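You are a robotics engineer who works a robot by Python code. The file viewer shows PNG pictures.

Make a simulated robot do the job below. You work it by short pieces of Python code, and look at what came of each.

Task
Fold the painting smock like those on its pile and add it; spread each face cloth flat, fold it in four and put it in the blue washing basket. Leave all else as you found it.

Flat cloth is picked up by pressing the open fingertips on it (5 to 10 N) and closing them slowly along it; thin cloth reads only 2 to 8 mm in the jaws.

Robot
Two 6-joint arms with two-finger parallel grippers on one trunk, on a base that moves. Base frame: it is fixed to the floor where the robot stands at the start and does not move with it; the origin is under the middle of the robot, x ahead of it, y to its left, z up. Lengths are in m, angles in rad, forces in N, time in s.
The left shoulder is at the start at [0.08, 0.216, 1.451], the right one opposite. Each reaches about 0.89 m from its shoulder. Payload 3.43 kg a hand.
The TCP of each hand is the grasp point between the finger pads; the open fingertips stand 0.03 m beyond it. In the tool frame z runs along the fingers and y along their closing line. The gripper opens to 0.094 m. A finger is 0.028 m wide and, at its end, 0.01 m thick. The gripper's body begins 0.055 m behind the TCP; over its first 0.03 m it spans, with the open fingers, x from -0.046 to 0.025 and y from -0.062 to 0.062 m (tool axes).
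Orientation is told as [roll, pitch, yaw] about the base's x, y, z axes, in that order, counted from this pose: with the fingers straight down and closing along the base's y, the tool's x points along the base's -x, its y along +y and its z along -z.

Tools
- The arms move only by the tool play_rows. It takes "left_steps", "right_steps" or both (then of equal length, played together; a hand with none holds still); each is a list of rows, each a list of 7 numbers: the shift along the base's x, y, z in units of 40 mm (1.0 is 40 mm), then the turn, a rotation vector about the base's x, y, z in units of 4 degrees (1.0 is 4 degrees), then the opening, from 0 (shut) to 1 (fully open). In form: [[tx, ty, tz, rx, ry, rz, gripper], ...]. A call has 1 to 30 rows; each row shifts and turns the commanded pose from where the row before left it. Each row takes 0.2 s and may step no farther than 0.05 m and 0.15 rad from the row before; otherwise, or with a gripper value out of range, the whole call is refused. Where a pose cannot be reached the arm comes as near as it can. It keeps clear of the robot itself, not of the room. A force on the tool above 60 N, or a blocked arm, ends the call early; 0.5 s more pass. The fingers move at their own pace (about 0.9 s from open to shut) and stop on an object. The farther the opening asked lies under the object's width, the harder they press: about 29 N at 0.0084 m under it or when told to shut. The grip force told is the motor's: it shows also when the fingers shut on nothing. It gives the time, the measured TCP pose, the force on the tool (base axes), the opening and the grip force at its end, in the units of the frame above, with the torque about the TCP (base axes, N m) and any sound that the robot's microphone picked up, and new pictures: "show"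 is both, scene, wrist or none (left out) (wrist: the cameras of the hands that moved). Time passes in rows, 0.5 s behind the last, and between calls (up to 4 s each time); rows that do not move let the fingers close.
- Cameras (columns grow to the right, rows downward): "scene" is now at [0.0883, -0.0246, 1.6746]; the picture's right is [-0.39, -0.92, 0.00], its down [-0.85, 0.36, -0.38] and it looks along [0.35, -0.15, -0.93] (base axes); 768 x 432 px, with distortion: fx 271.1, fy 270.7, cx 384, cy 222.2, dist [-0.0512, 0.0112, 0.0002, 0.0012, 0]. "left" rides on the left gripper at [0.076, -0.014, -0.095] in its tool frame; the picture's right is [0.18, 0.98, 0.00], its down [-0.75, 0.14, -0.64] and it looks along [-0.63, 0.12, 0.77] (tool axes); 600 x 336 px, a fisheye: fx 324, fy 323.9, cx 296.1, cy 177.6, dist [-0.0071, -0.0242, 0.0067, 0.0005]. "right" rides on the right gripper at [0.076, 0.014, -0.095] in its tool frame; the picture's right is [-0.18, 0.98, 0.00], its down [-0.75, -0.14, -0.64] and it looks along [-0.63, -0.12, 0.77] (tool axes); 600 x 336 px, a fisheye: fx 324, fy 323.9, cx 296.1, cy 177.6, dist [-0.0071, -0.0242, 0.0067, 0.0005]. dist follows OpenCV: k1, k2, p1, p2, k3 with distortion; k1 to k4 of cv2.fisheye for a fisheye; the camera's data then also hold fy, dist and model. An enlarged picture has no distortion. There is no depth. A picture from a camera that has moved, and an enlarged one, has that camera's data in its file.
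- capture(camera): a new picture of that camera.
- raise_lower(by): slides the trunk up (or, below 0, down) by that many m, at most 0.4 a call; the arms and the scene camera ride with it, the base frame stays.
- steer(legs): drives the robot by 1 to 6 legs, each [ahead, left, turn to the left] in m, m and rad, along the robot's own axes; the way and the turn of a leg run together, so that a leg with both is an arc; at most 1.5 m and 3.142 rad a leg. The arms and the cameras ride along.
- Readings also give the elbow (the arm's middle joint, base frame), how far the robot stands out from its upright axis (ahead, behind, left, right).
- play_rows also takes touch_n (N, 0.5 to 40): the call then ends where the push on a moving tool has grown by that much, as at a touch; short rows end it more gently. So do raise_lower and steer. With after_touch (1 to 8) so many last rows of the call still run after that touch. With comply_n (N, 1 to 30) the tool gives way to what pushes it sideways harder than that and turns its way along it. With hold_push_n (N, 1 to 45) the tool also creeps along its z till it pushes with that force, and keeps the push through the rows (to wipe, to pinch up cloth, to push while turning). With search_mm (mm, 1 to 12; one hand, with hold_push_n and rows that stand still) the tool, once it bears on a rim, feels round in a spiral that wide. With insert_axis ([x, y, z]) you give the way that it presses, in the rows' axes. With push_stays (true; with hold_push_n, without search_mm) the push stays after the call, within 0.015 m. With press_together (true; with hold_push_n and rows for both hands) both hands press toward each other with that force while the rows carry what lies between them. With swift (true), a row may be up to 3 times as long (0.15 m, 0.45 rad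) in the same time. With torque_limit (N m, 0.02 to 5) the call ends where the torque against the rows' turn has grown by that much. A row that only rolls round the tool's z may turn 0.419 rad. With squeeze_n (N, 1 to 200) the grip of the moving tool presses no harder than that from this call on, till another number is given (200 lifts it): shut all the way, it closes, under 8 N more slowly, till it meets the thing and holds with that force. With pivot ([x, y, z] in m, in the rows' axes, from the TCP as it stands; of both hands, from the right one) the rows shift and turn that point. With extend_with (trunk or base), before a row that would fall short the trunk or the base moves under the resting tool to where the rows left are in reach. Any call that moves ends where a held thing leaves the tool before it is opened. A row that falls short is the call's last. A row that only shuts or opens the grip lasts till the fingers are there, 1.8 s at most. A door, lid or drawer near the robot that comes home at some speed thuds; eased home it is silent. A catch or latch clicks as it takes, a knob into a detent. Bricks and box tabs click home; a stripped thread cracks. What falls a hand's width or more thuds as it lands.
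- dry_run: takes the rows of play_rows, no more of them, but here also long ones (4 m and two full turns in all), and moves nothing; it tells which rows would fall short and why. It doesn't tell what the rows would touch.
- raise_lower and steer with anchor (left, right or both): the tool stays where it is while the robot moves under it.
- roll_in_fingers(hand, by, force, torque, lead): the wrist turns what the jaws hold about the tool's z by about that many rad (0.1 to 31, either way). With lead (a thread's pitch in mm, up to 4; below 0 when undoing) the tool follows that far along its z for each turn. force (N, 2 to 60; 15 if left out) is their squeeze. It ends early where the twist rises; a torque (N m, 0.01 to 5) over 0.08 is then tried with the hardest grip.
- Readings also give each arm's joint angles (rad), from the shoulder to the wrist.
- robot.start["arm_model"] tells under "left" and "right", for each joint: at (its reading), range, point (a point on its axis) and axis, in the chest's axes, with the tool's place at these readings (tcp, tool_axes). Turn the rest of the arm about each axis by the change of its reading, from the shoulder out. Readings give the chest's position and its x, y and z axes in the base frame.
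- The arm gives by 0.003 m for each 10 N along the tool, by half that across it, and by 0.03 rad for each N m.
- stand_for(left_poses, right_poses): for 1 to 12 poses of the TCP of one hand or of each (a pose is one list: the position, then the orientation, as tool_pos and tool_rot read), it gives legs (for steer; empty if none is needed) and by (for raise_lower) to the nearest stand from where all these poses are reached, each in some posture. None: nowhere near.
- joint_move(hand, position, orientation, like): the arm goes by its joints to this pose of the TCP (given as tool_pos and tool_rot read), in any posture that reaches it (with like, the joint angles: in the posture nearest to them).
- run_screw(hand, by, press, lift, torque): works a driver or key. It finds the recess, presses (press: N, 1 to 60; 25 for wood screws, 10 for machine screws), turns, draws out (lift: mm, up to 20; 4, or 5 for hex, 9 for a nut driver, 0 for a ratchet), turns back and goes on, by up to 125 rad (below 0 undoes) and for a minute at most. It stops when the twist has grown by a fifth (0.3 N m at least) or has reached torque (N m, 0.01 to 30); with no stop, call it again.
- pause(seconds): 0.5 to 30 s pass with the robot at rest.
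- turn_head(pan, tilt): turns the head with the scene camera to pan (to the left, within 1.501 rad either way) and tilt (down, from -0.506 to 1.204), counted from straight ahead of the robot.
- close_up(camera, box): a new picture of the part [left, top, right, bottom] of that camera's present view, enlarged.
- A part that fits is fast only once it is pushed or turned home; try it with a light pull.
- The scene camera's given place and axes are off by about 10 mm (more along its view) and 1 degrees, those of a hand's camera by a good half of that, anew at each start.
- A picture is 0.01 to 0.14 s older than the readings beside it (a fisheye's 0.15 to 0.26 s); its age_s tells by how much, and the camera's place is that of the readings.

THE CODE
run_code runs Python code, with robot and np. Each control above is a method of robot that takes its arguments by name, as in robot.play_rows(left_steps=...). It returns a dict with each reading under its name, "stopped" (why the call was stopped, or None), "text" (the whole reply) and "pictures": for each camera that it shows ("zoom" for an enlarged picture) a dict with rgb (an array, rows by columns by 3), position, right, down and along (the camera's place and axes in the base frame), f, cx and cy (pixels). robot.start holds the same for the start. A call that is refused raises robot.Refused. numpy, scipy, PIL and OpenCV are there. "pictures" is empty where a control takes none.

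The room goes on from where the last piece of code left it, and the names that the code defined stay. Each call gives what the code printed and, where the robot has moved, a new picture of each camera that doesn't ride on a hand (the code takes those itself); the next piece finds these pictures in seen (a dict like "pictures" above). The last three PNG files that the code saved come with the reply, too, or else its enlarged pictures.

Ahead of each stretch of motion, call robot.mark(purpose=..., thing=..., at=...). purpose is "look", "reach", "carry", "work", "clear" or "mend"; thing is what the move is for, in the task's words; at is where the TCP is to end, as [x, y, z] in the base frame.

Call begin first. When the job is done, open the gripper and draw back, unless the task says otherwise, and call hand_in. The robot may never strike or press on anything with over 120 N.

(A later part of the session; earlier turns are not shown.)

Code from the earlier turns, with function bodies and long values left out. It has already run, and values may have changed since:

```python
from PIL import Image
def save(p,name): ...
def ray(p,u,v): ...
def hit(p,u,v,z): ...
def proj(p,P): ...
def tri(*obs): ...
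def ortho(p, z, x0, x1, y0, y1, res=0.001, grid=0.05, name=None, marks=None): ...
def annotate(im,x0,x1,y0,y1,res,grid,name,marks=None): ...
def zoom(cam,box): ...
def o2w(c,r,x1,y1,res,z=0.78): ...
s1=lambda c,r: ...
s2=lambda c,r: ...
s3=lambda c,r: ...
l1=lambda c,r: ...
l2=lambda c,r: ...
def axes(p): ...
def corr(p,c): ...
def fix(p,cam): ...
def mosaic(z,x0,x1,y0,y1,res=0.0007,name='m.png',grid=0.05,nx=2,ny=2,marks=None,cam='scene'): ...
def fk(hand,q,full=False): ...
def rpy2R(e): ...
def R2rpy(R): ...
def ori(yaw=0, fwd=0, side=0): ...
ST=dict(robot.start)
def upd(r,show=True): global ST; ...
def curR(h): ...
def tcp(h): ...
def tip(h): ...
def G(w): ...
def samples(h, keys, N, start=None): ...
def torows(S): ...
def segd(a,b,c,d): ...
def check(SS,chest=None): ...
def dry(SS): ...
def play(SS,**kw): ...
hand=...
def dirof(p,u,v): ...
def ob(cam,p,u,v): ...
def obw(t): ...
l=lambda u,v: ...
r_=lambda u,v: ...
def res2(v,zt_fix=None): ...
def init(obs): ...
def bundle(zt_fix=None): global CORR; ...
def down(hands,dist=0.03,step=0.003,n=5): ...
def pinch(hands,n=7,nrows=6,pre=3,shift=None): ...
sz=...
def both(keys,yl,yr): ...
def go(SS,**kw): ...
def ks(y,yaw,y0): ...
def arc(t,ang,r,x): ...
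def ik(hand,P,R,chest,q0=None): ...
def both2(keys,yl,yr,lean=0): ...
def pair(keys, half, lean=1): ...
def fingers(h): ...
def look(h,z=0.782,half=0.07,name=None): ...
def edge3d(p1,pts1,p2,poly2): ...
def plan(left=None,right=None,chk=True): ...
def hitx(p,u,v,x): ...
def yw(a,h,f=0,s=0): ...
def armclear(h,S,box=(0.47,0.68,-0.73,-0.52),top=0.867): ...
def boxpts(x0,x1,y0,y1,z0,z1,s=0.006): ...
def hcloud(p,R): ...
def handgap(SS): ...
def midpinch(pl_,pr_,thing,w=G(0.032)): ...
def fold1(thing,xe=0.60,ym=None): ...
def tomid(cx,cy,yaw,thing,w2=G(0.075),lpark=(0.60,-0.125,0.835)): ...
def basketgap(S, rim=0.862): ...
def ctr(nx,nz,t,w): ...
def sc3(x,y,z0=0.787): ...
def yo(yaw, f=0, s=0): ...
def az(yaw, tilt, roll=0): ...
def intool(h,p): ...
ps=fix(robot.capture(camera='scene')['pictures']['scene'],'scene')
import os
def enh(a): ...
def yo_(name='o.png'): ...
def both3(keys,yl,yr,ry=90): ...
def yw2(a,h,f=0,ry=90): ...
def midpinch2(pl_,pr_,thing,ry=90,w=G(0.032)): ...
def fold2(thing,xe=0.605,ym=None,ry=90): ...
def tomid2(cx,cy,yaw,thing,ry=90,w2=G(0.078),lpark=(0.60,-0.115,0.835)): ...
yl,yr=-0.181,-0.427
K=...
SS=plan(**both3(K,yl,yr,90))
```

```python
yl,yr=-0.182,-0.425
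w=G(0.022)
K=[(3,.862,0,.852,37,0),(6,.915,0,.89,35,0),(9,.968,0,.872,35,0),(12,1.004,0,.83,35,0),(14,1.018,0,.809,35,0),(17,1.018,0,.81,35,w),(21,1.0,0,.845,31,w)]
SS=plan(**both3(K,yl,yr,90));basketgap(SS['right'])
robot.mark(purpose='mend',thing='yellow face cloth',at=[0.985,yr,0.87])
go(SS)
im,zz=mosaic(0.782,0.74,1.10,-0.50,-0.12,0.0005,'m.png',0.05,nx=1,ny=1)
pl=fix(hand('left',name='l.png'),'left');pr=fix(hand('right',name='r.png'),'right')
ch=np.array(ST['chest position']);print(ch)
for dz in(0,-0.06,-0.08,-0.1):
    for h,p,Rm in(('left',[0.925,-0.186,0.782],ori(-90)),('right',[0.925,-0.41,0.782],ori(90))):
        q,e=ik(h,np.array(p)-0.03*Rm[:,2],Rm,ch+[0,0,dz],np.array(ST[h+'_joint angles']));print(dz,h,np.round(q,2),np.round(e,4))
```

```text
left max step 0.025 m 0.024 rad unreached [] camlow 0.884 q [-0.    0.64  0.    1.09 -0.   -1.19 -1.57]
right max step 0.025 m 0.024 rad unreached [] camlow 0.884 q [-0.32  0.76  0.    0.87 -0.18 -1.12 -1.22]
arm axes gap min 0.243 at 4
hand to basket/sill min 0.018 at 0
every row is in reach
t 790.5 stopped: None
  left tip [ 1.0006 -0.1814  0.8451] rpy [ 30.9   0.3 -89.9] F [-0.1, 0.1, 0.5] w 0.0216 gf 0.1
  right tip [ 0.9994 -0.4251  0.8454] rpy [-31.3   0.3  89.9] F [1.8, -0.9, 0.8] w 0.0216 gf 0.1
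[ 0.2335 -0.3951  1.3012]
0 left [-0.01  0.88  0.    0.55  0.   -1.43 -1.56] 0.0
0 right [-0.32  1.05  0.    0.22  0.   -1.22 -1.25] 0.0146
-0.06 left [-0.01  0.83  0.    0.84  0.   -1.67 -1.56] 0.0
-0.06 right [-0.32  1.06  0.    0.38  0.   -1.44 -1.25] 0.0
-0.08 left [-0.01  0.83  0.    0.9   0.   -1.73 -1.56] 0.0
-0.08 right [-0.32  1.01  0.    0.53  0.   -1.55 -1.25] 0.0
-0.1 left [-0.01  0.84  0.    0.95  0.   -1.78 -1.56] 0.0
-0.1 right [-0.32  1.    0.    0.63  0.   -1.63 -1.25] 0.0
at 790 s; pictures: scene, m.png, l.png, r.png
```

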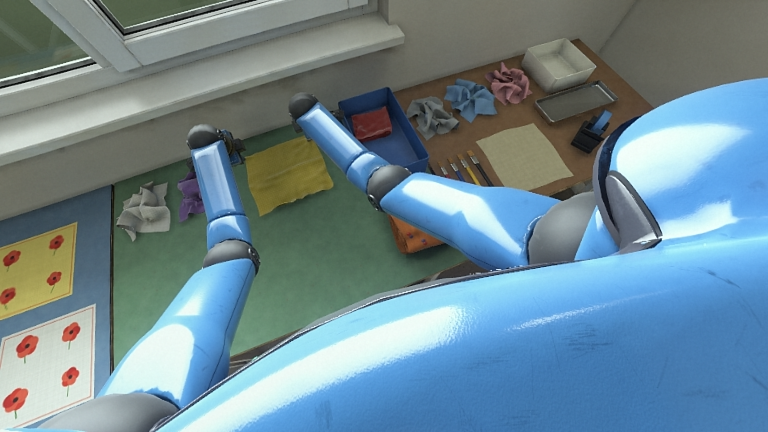

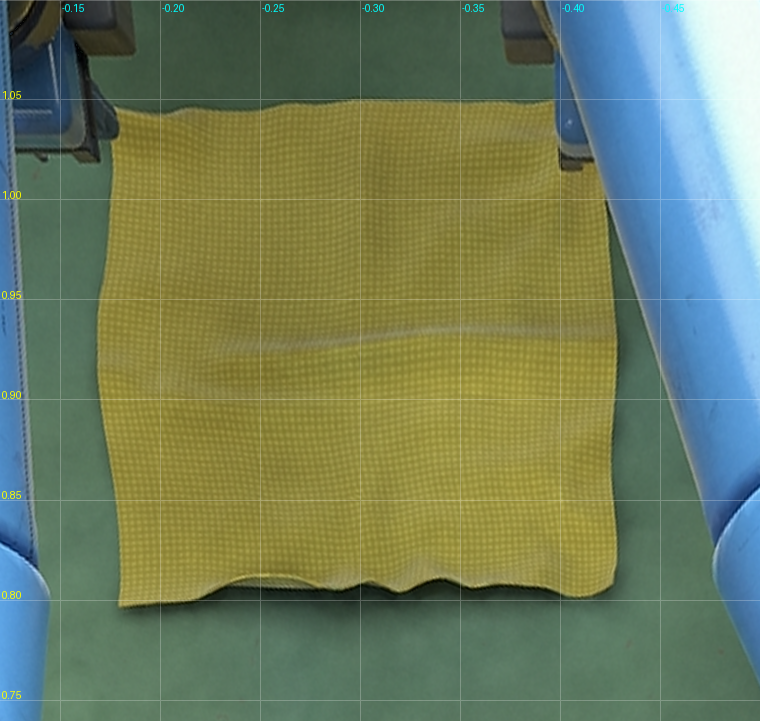

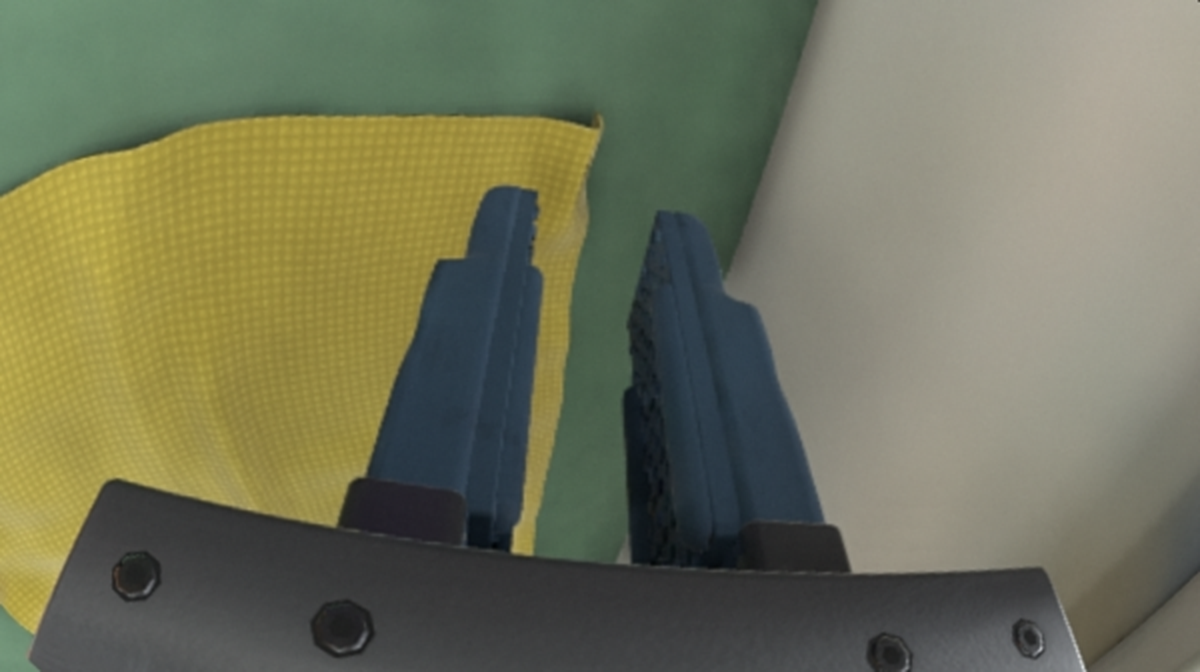

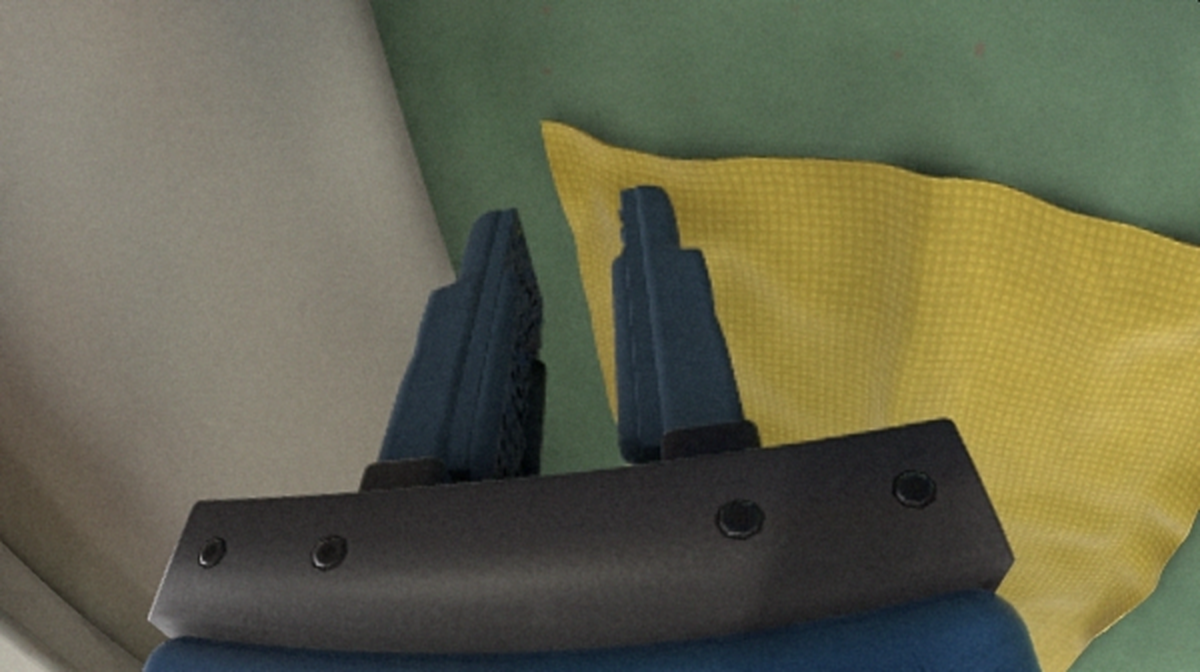

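```python
print(hit(pr,271,61,0.785),hit(pl,301,60,0.785))
pL=np.array([0.922,-0.185]);pR=np.array([0.924,-0.409]);w=G(0.032)
SS=plan(left=[(6,[0.95,-0.184,0.868],ori(-90,13),w),(10,[*pL,0.875],yw(0.5,'left'),w)],right=[(6,[0.95,-0.414,0.868],ori(90,13),w),(10,[*pR,0.875],yw(0.5,'right'),w)])
robot.mark(purpose='reach',thing='yellow face cloth',at=[0.924,-0.409,0.812])
go(SS)
r=upd(robot.raise_lower(by=-0.08))
print(ST['chest position'])
a=look('left',z=0.782,half=0.14,name='ol.png');b=look('right',z=0.782,half=0.14,name='or.png')
A=Image.open('ol.png').resize((700,700));B=Image.open('or.png').resize((700,700));C=Image.new('RGB',(1400,700));C.paste(A,(0,0));C.paste(B,(700,0));C.save('c.png');os.remove('ol.png');os.remove('or.png')
```

```text
[ 1.05000875 -0.43046767  0.785     ] [ 1.04010808 -0.17549977  0.785     ]
left max step 0.011 m 0.075 rad unreached [] camlow 0.928 q [-0.01  0.82  0.    0.96  0.   -1.78 -1.55]
right max step 0.011 m 0.075 rad unreached [] camlow 0.928 q [-0.32  1.    0.    0.61  0.   -1.61 -1.26]
arm axes gap min 0.224 at 10
every row is in reach
t 793.0 stopped: None
  left tip [ 0.9218 -0.1853  0.8752] rpy [  0.    0.2 -89.5] F [1.5, -1.0, -0.4] w 0.0317 gf 0.1
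  right tip [ 0.9242 -0.4094  0.8746] rpy [ 0.1 -0.2 90.3] F [2.7, 2.2, 1.2] w 0.0317 gf 0.0
t 794.5 stopped: None
  left tip [ 0.9221 -0.1858  0.7962] rpy [  0.1   0.2 -89.5] F [-0.2, -0.4, 0.6] w 0.0317 gf 0.0
  right tip [ 0.9246 -0.4089  0.7955] rpy [ 0.  -0.3 90.3] F [2.6, 0.3, 2.3] w 0.0317 gf 0.1
[0.2333, -0.3953, 1.2214]
at 795 s; pictures: scene, c.png
```

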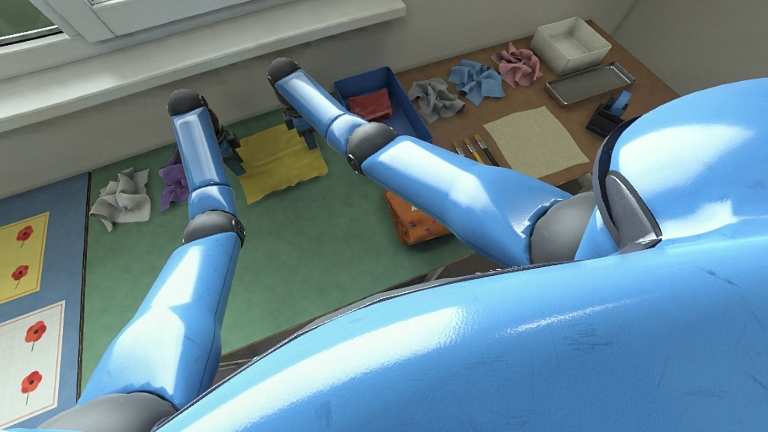

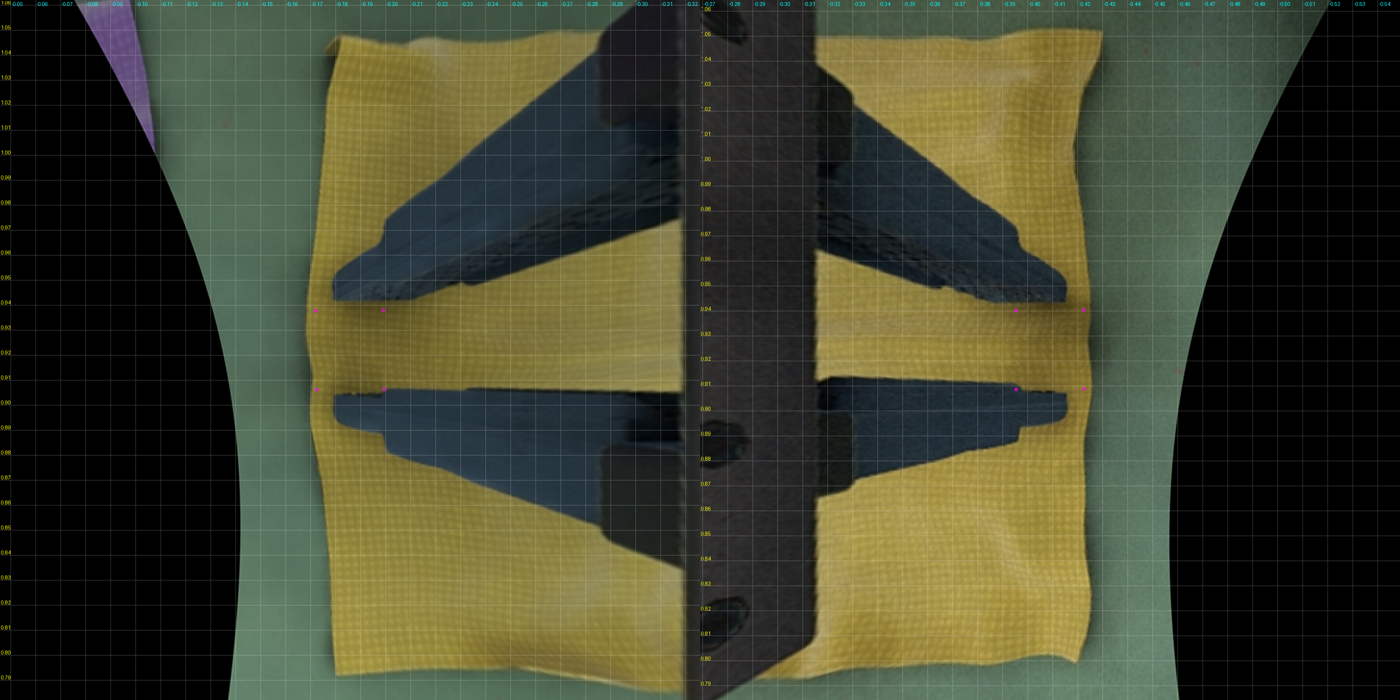

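```python
SS=plan(left=[(3,[0.9212,-0.1858,0.7845],yw(0.5,'left'),w)],right=[(3,[0.9235,-0.4085,0.7845],yw(0.5,'right'),w)]);go(SS)
robot.mark(purpose='work',thing='yellow face cloth',at=[0.9235,-0.4085,0.812])
pinch(['left','right'],n=7,nrows=5,pre=2)
a=look('left',z=0.782,half=0.14,name='ol.png');b=look('right',z=0.782,half=0.14,name='or.png')
A=Image.open('ol.png').resize((700,700));B=Image.open('or.png').resize((700,700));C=Image.new('RGB',(1400,700));C.paste(A,(0,0));C.paste(B,(700,0));C.save('c.png');os.remove('ol.png');os.remove('or.png')
ql=sz([240,60,360,160],'l.png','left');qr=sz([225,60,345,160],'r.png','right')
```

```text
left max step 0.006 m 0.002 rad unreached [] camlow 0.884 q [-0.01  0.81  0.    0.93  0.   -1.75 -1.55]
right max step 0.005 m 0.003 rad unreached [] camlow 0.884 q [-0.32  1.01  0.    0.56  0.   -1.56 -1.26]
arm axes gap min 0.223 at 3
every row is in reach
t 795.5 stopped: None
  left tip [ 0.9215 -0.1851  0.784 ] rpy [ -0.1  -0.3 -89.5] F [2.2, -0.4, -0.1] w 0.0317 gf 0.1
  right tip [ 0.9235 -0.4088  0.7835] rpy [ 0.3  0.2 90.9] F [0.7, 0.7, 1.5] w 0.0317 gf 0.1
t 798.2 stopped: None
  left tip [ 0.9213 -0.1856  0.7818] rpy [  0.4  -0.1 -89.5] F [2.2, -0.3, 6.7] w 0.0023 gf 23.0
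  right tip [ 0.9235 -0.4087  0.782 ] rpy [-0.3  0.2 90.8] F [2.9, 0.8, 7.6] w 0.0023 gf 25.6
at 798 s; pictures: scene, c.png, l.png, r.png
```

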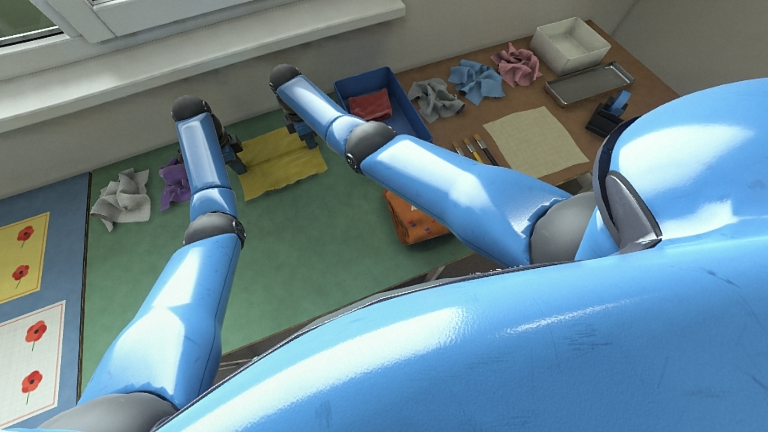

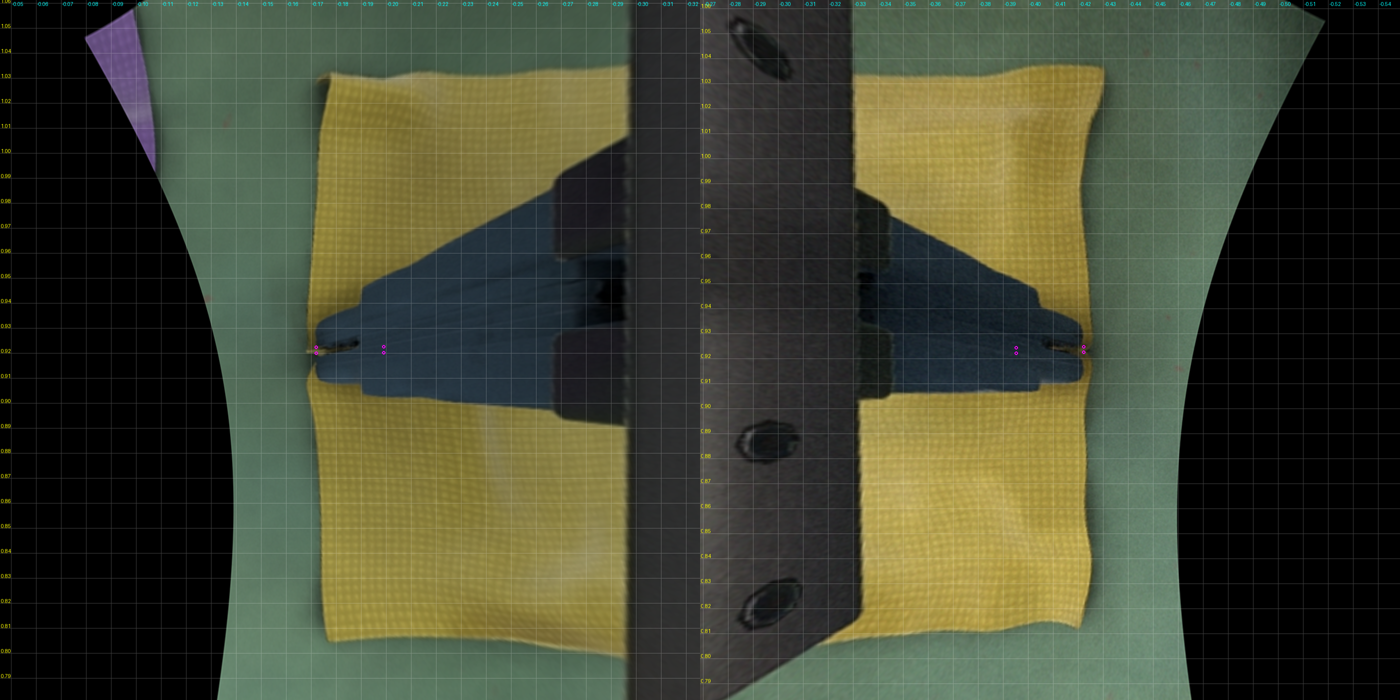

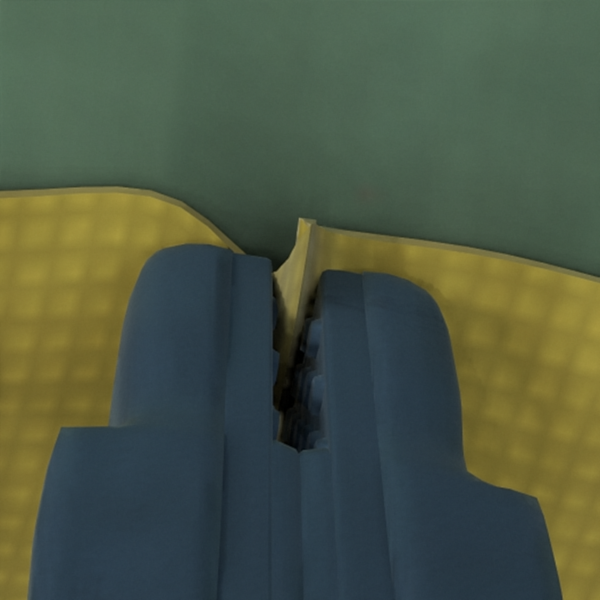

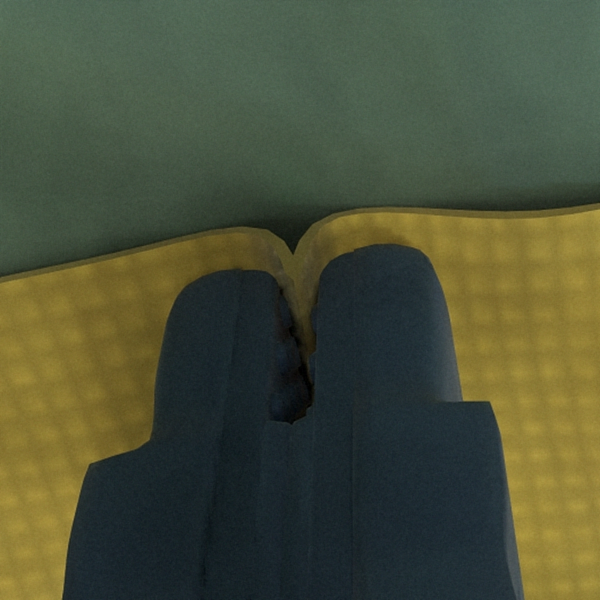

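```python
robot.mark(purpose='work',thing='yellow face cloth',at=[0.812,-0.412,0.823])
r=upd(robot.raise_lower(by=0.08))
yl,yr=-0.1875,-0.4125
K=[(3,.905,0,.905,8,0),(7,.83,0,.928,20,0),(12,.705,0,.93,29,0),(15,.662,0,.922,31,0),(18,.678,0,.897,26,0),(22,.735,0,.84,14,0),(25,.782,0,.806,3,0),(28,.812,0,.7945,-3,0)]
SS=plan(**both3(K,yl,yr,90))
go(SS)
im,zz=mosaic(0.784,0.62,0.92,-0.48,-0.12,0.0005,'m.png',0.05)
pl=fix(hand('left',name='l.png'),'left');pr=fix(hand('right',name='r.png'),'right')
```

```text
t 799.7 stopped: None
  left tip [ 0.921  -0.1857  0.8573] rpy [  0.   -0.2 -89.5] F [-0.5, 0.2, 0.1] w 0.0023 gf 22.2
  right tip [ 0.9236 -0.4088  0.8575] rpy [ 0.   0.1 90.8] F [3.0, 0.2, -0.1] w 0.0023 gf 25.3
left max step 0.029 m 0.070 rad unreached [] camlow 0.894 q [-0.02  0.46  0.    1.34  0.   -1.85 -1.56]
right max step 0.029 m 0.070 rad unreached [] camlow 0.894 q [-0.37  0.58  0.    1.14  0.02 -1.77 -1.2 ]
arm axes gap min 0.223 at 0
every row is in reach
t 805.9 stopped: None
  left tip [ 0.8112 -0.1877  0.7955] rpy [ -3.    0.  -89.9] F [0.2, -1.5, -0.3] w 0.0023 gf 22.8
  right tip [ 0.8109 -0.4125  0.7955] rpy [ 2.8  0.  89.9] F [2.2, 2.1, 1.4] w 0.0023 gf 24.9
at 806 s; pictures: scene, m.png, l.png, r.png
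```

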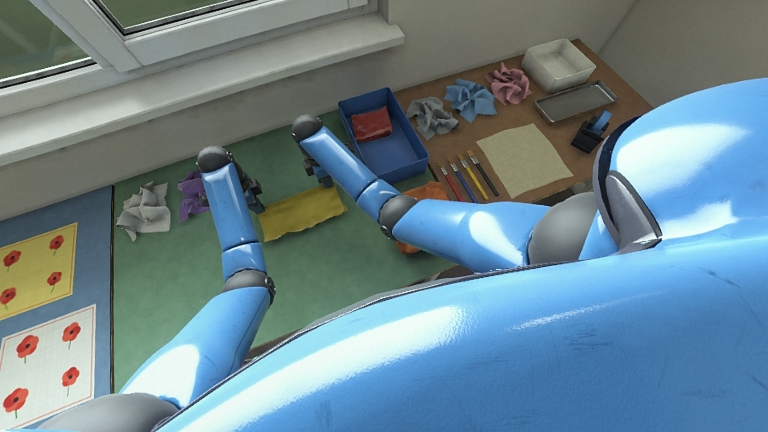

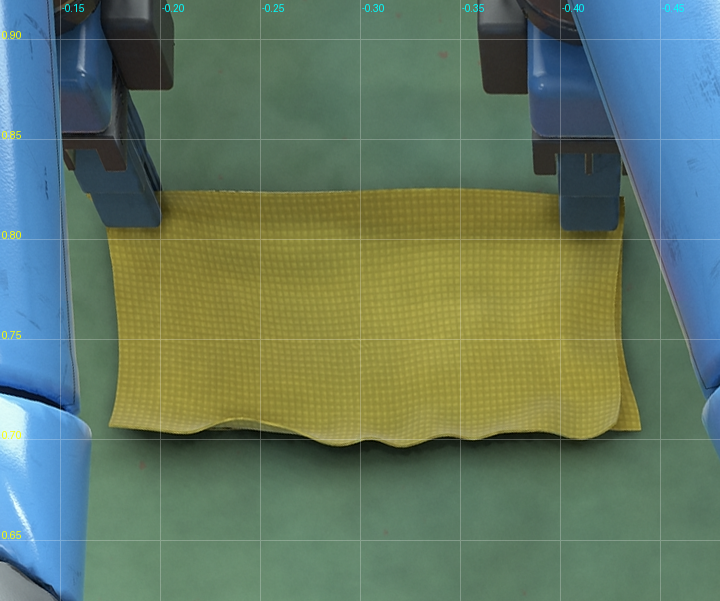

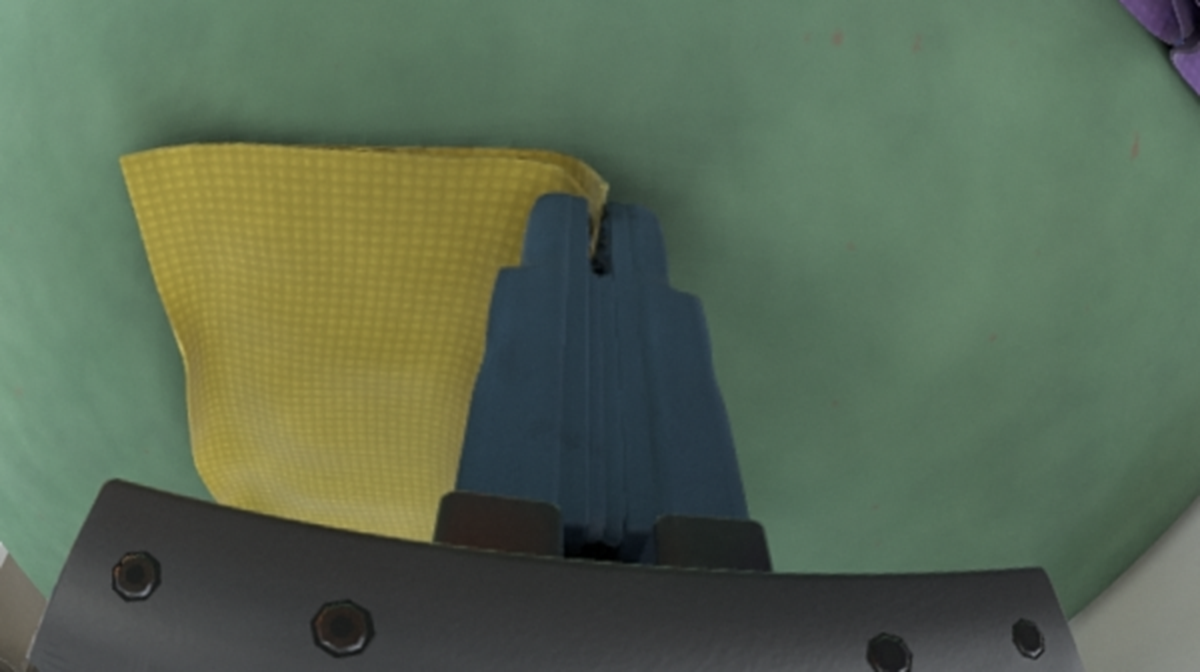

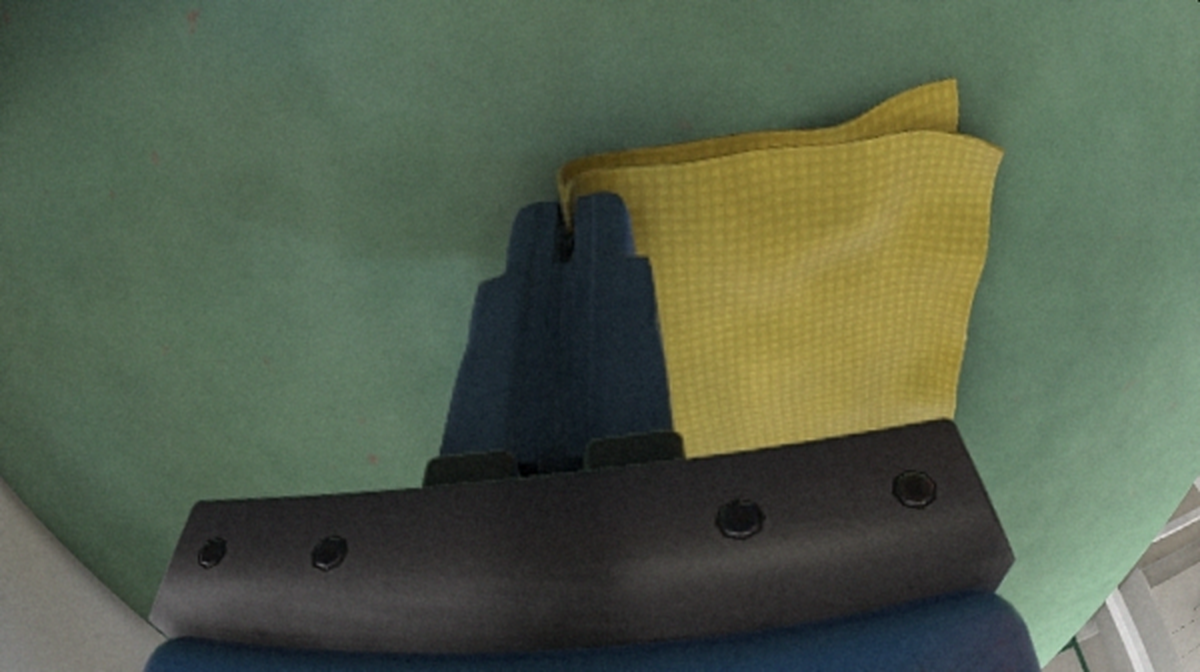

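```python
w=G(0.028);w2=G(0.071);cx,cy=0.757,-0.3015
l,r_=tip('left'),tip('right')
L=[(3,[l[0]+0.008,l[1],0.80],ori(-90,-2),w),(6,[l[0]+0.014,l[1]+0.006,0.828],ori(-90,3),w),(11,[0.785,-0.135,0.865],ori(-90,13),G(0.032)),(17,[0.70,-0.10,0.865],ori(-90,18),G(0.032))]
R_=[(3,[r_[0]+0.008,r_[1],0.80],ori(90,-2),w),(6,[r_[0]+0.014,r_[1],0.826],ori(80,2),w),(10,[0.805,-0.375,0.838],ori(50,4),G(0.05)),(15,[0.768,-0.32,0.823],ori(14,3),w2),(18,[cx+0.001,cy-0.002,0.802],ori(1,0.5),w2),(20,[cx,cy,0.7875],ori(0,0),w2)]
SS=plan(left=L,right=R_);handgap(SS)
robot.mark(purpose='reach',thing='yellow face cloth',at=[cx,cy,0.817])
go(SS)
im,zz=mosaic(0.784,0.62,0.92,-0.48,-0.12,0.0005,'m.png',0.05)
p=look('right',z=0.785,half=0.14);Image.open('or.png').resize((800,800)).save('or.png')
```

```text
left max step 0.021 m 0.033 rad unreached [] camlow 0.895 q [ 0.25  0.01  0.    2.16  0.08 -1.86 -1.78]
right max step 0.015 m 0.136 rad unreached [] camlow 0.888 q [-0.61  0.55  0.    1.16  0.   -1.72  0.61]
arm axes gap min 0.218 at 21
hand gap min 0.088 at 21
every row is in reach
t 810.6 stopped: None
  left tip [ 0.7008 -0.0994  0.8646] rpy [ 17.8  -0.1 -90. ] F [0.6, -0.2, 1.0] w 0.0315 gf 0.1
  right tip [ 0.758  -0.3014  0.7877] rpy [ 0.4  0.  -0.3] F [0.4, 0.4, 2.0] w 0.0712 gf 0.0
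at 811 s; pictures: scene, m.png, or.png
```

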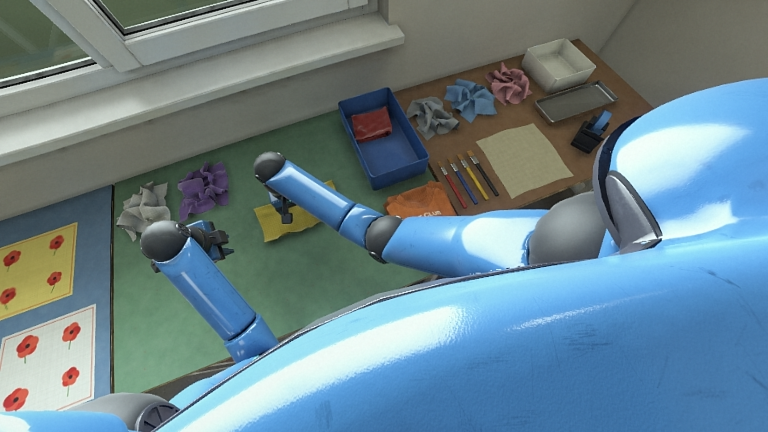

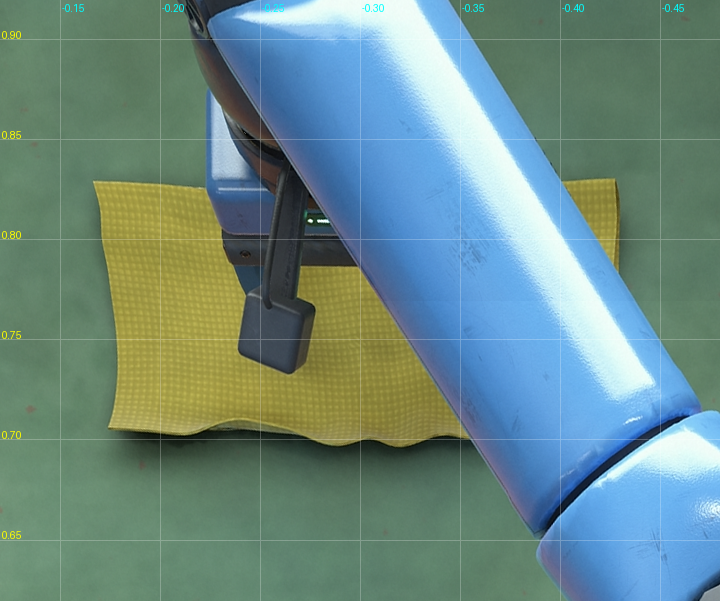

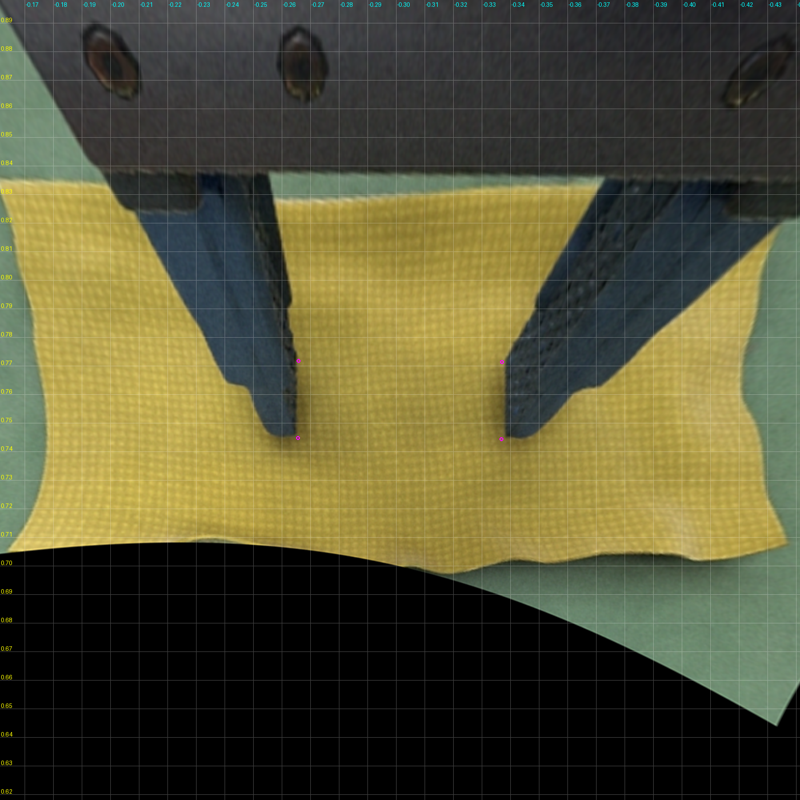

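```python
robot.mark(purpose='work',thing='yellow face cloth',at=[0.758,-0.301,0.812])
pinch(['right'],n=9,nrows=9,pre=2)
im,zz=mosaic(0.784,0.62,0.92,-0.48,-0.12,0.0005,'m.png',0.05)
pr=fix(hand('right',name='r.png'),'right')
```

```text
t 824.1 stopped: None
  left tip [ 0.7003 -0.0996  0.865 ] rpy [ 17.9  -0.1 -90. ] F [1.9, 0.9, 1.4] w 0.0315 gf 0.0
  right tip [ 0.7585 -0.3008  0.7824] rpy [ 0.6 -0.3 -0.2] F [2.1, 1.3, 8.8] w 0.0044 gf 8.6
at 824 s; pictures: scene, m.png, r.png
```

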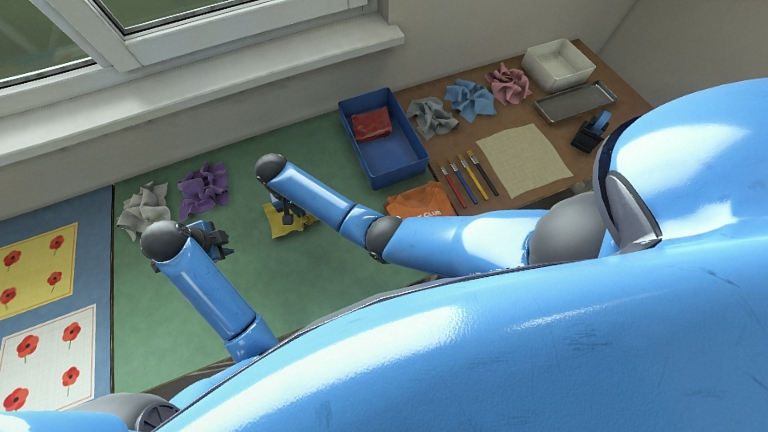

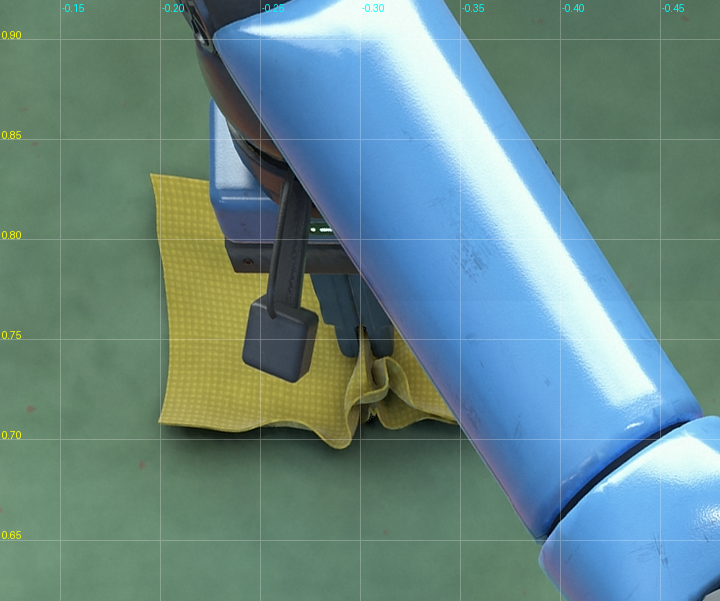

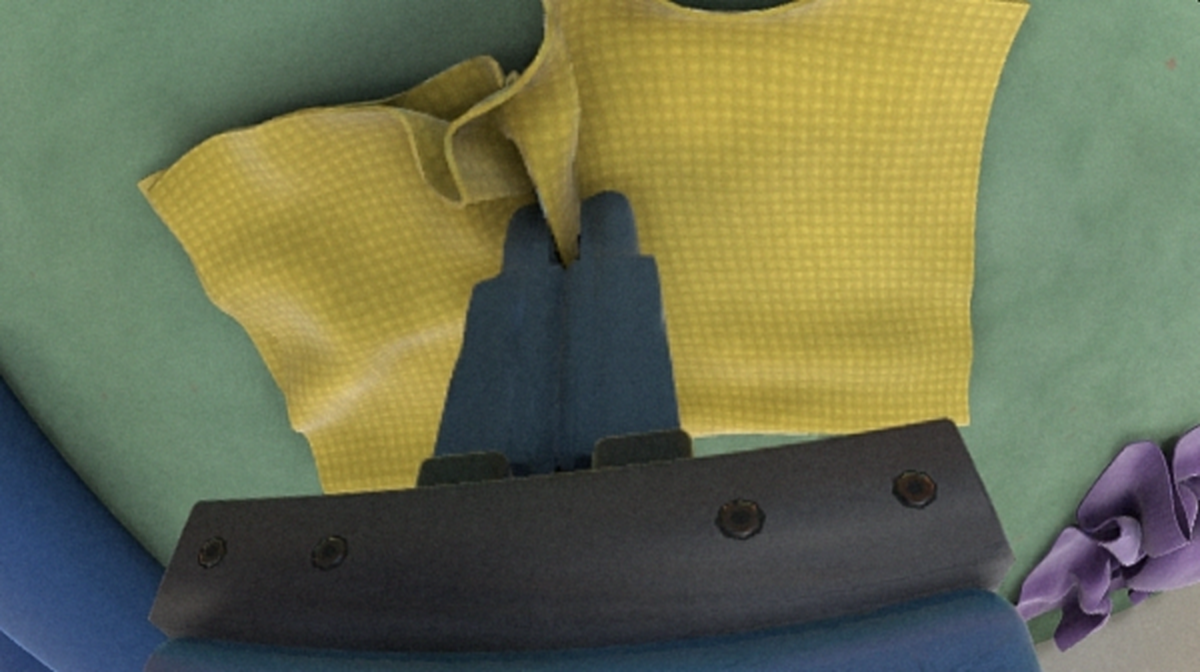

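```python
xc=0.828
K=[(3,[0.759,-0.301,0.812],ori(0,2),0),(6,[0.764,-0.303,0.855],ori(0,8),0),(10,[0.782,-0.318,0.903],ori(0,14),0),(14,[0.815,-0.39,0.908],ori(0,13,1),0),(17,[xc,-0.452,0.90],ori(0,12,3),0)]
SS=plan(right=K);basketgap(SS['right'])
robot.mark(purpose='carry',thing='yellow face cloth',at=[0.828,-0.67,0.829])
go(SS)
pr=fix(hand('right',name='r.png'),'right')
c=proj(ps,[[xc,-0.452,0.85]])[0];qs2=sz([c[0]-36,c[1]-24,c[0]+36,c[1]+24],'s.png')
```

```text
left max step 0.000 m 0.000 rad unreached [] camlow 0.959 q [ 0.25  0.02  0.    2.15  0.08 -1.87 -1.78]
right max step 0.027 m 0.040 rad unreached [] camlow 0.882 q [-0.3   0.47  0.    1.64 -0.01 -1.9   0.3 ]
arm axes gap min 0.216 at 4
hand to basket/sill min 0.067 at 17
every row is in reach
t 827.9 stopped: None
  left tip [ 0.7009 -0.0996  0.8647] rpy [ 17.8  -0.1 -90. ] F [1.8, -0.5, 2.2] w 0.0315 gf 0.2
  right tip [ 0.8274 -0.453   0.8951] rpy [  2.8 -11.7  -0.2] F [3.9, -0.4, 2.0] w 0.0044 gf 8.7
at 829 s; pictures: scene, r.png, s.png
```

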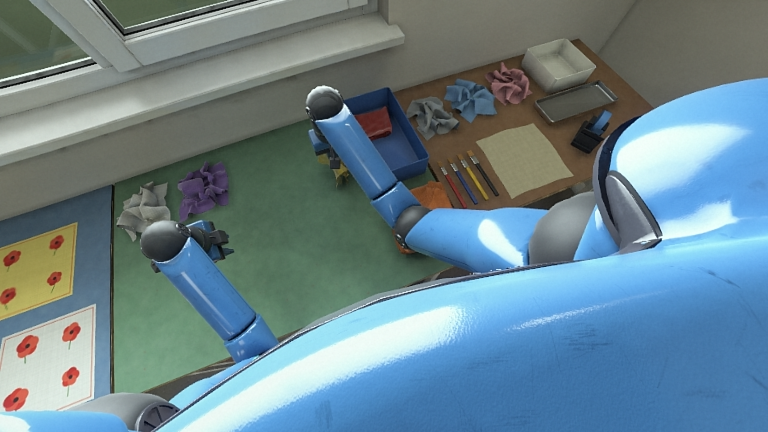

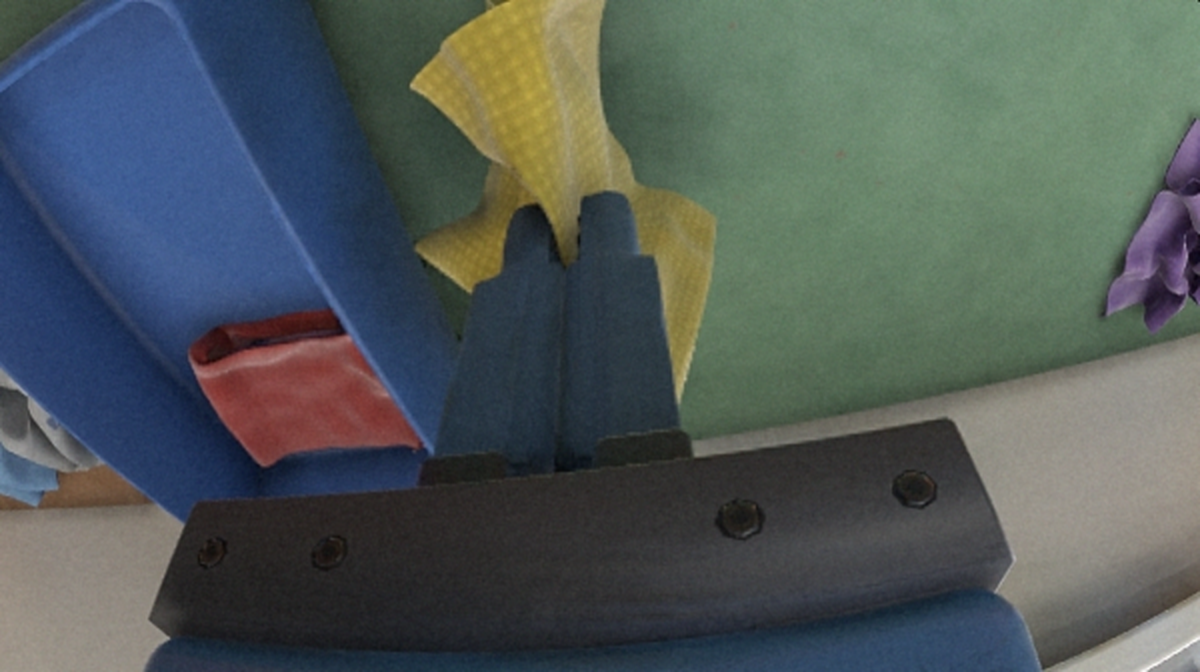

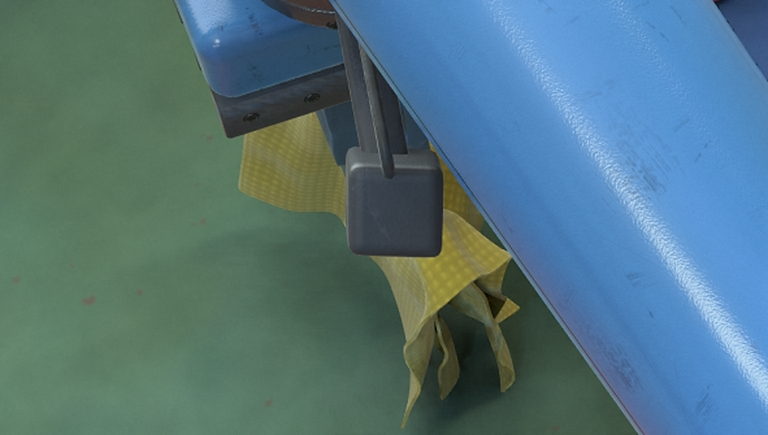

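```python
K=[(3,[xc,-0.492,0.889],ori(0,11,7),0),(6,[xc,-0.536,0.885],ori(0,10,10),0),(9,[xc,-0.58,0.881],ori(0,9,12),0),(11,[xc,-0.606,0.866],ori(0,7,12),0)]
SS=plan(right=K);basketgap(SS['right'])
go(SS)
pr=fix(hand('right',name='r.png'),'right')
uv=proj(ps,[[xc,-0.575,0.84]])[0]
qs=sz([uv[0]-42,uv[1]-28,uv[0]+42,uv[1]+28],'s.png')
```

```text
left max step 0.000 m 0.000 rad unreached [] camlow 0.959 q [ 0.25  0.02  0.    2.15  0.08 -1.87 -1.79]
right max step 0.018 m 0.031 rad unreached [] camlow 0.953 q [ 0.09  0.44  0.    1.59  0.23 -1.91  0.  ]
arm axes gap min 0.384 at 0
hand to basket/sill min 0.017 at 5
every row is in reach
t 831.2 stopped: None
  left tip [ 0.7009 -0.0997  0.8647] rpy [ 17.9  -0.1 -90. ] F [1.8, -0.6, 2.2] w 0.0315 gf 0.1
  right tip [ 0.8281 -0.6058  0.8659] rpy [11.9 -6.9 -0.8] F [1.7, 2.0, 0.4] w 0.0044 gf 8.3
at 831 s; pictures: scene, r.png, s.png
```

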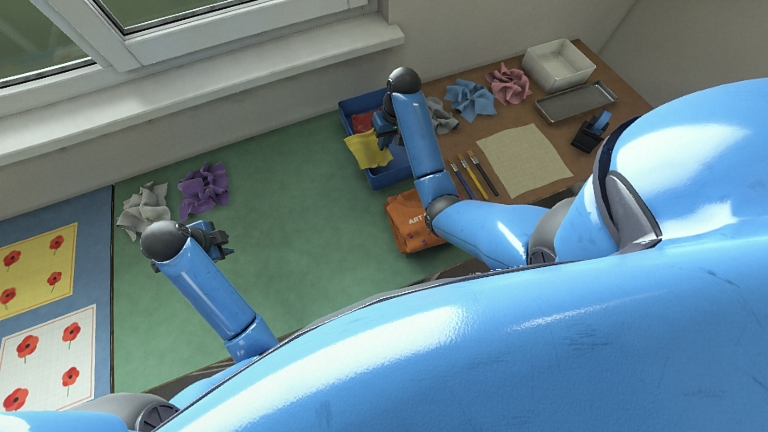

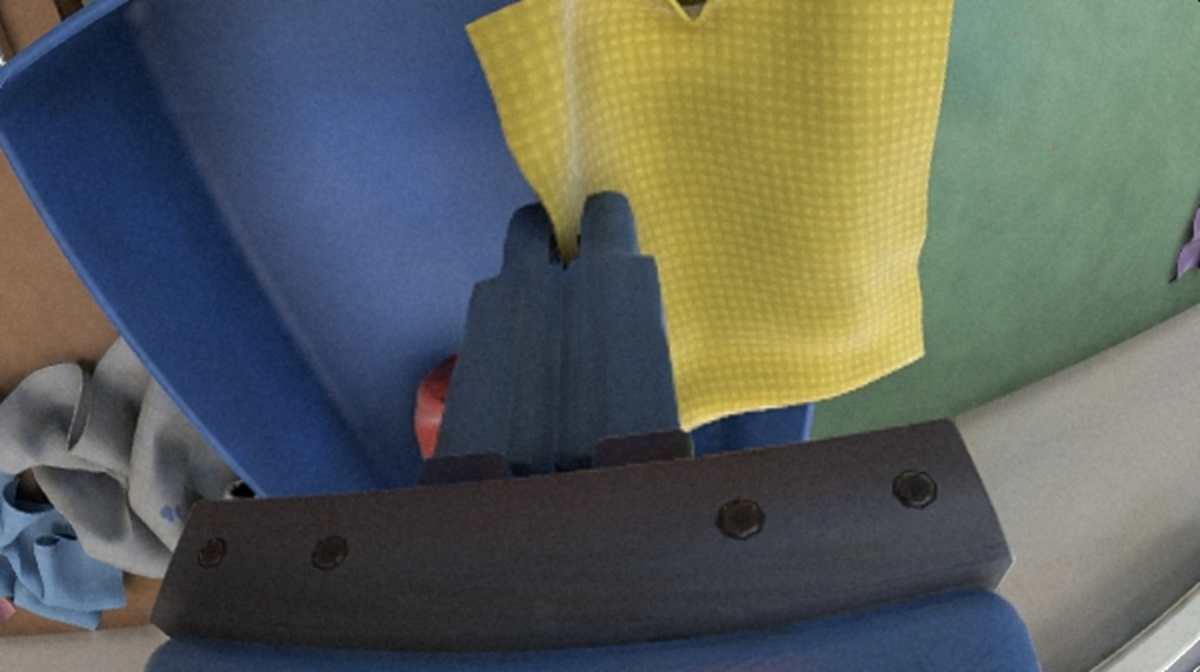

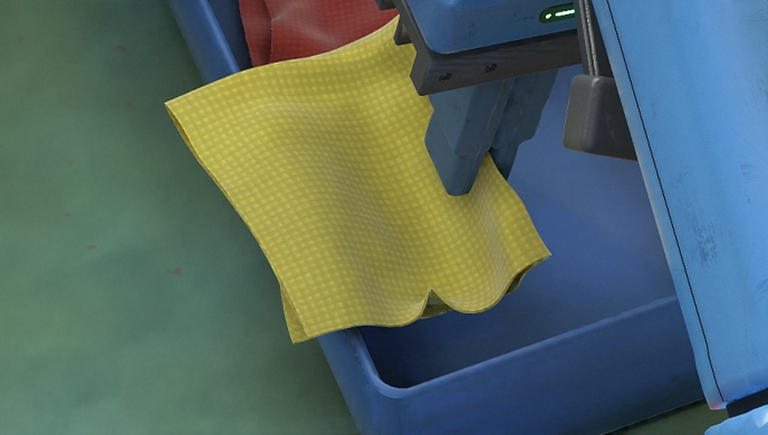

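```python
K=[(2,[xc,-0.621,0.845],ori(0,4,12),0),(5,[xc,-0.640,0.819],ori(0,1,11),0),(8,[xc,-0.659,0.805],ori(0,0,9),0),(10,[xc,-0.671,0.801],ori(0,0,7),0)]
SS=plan(right=K);basketgap(SS['right'])
go(SS)
pr=fix(hand('right',name='r.png'),'right')
uv=proj(ps,[[xc,-0.61,0.81]])[0]
qs=sz([uv[0]-42,uv[1]-28,uv[0]+42,uv[1]+28],'s.png')
ortho(pr,0.787,0.74,0.94,-0.73,-0.53,0.0003,0.02,'o.png')
```

```text
left max step 0.000 m 0.000 rad unreached [] camlow 0.959 q [ 0.25  0.01  0.    2.15  0.08 -1.87 -1.79]
right max step 0.016 m 0.031 rad unreached [] camlow 0.900 q [ 0.17  0.49  0.    1.3   0.12 -1.81 -0.14]
arm axes gap min 0.481 at 0
hand to basket/sill min 0.011 at 10
every row is in reach
t 833.8 stopped: None
  left tip [ 0.7008 -0.0996  0.8647] rpy [ 17.9  -0.1 -90. ] F [2.0, -0.6, 2.2] w 0.0315 gf 0.1
  right tip [ 0.8282 -0.6709  0.8007] rpy [ 7.1 -0.2  0.2] F [1.9, 0.0, 3.2] w 0.0044 gf 8.7
at 834 s; pictures: scene, r.png, s.png, o.png
```

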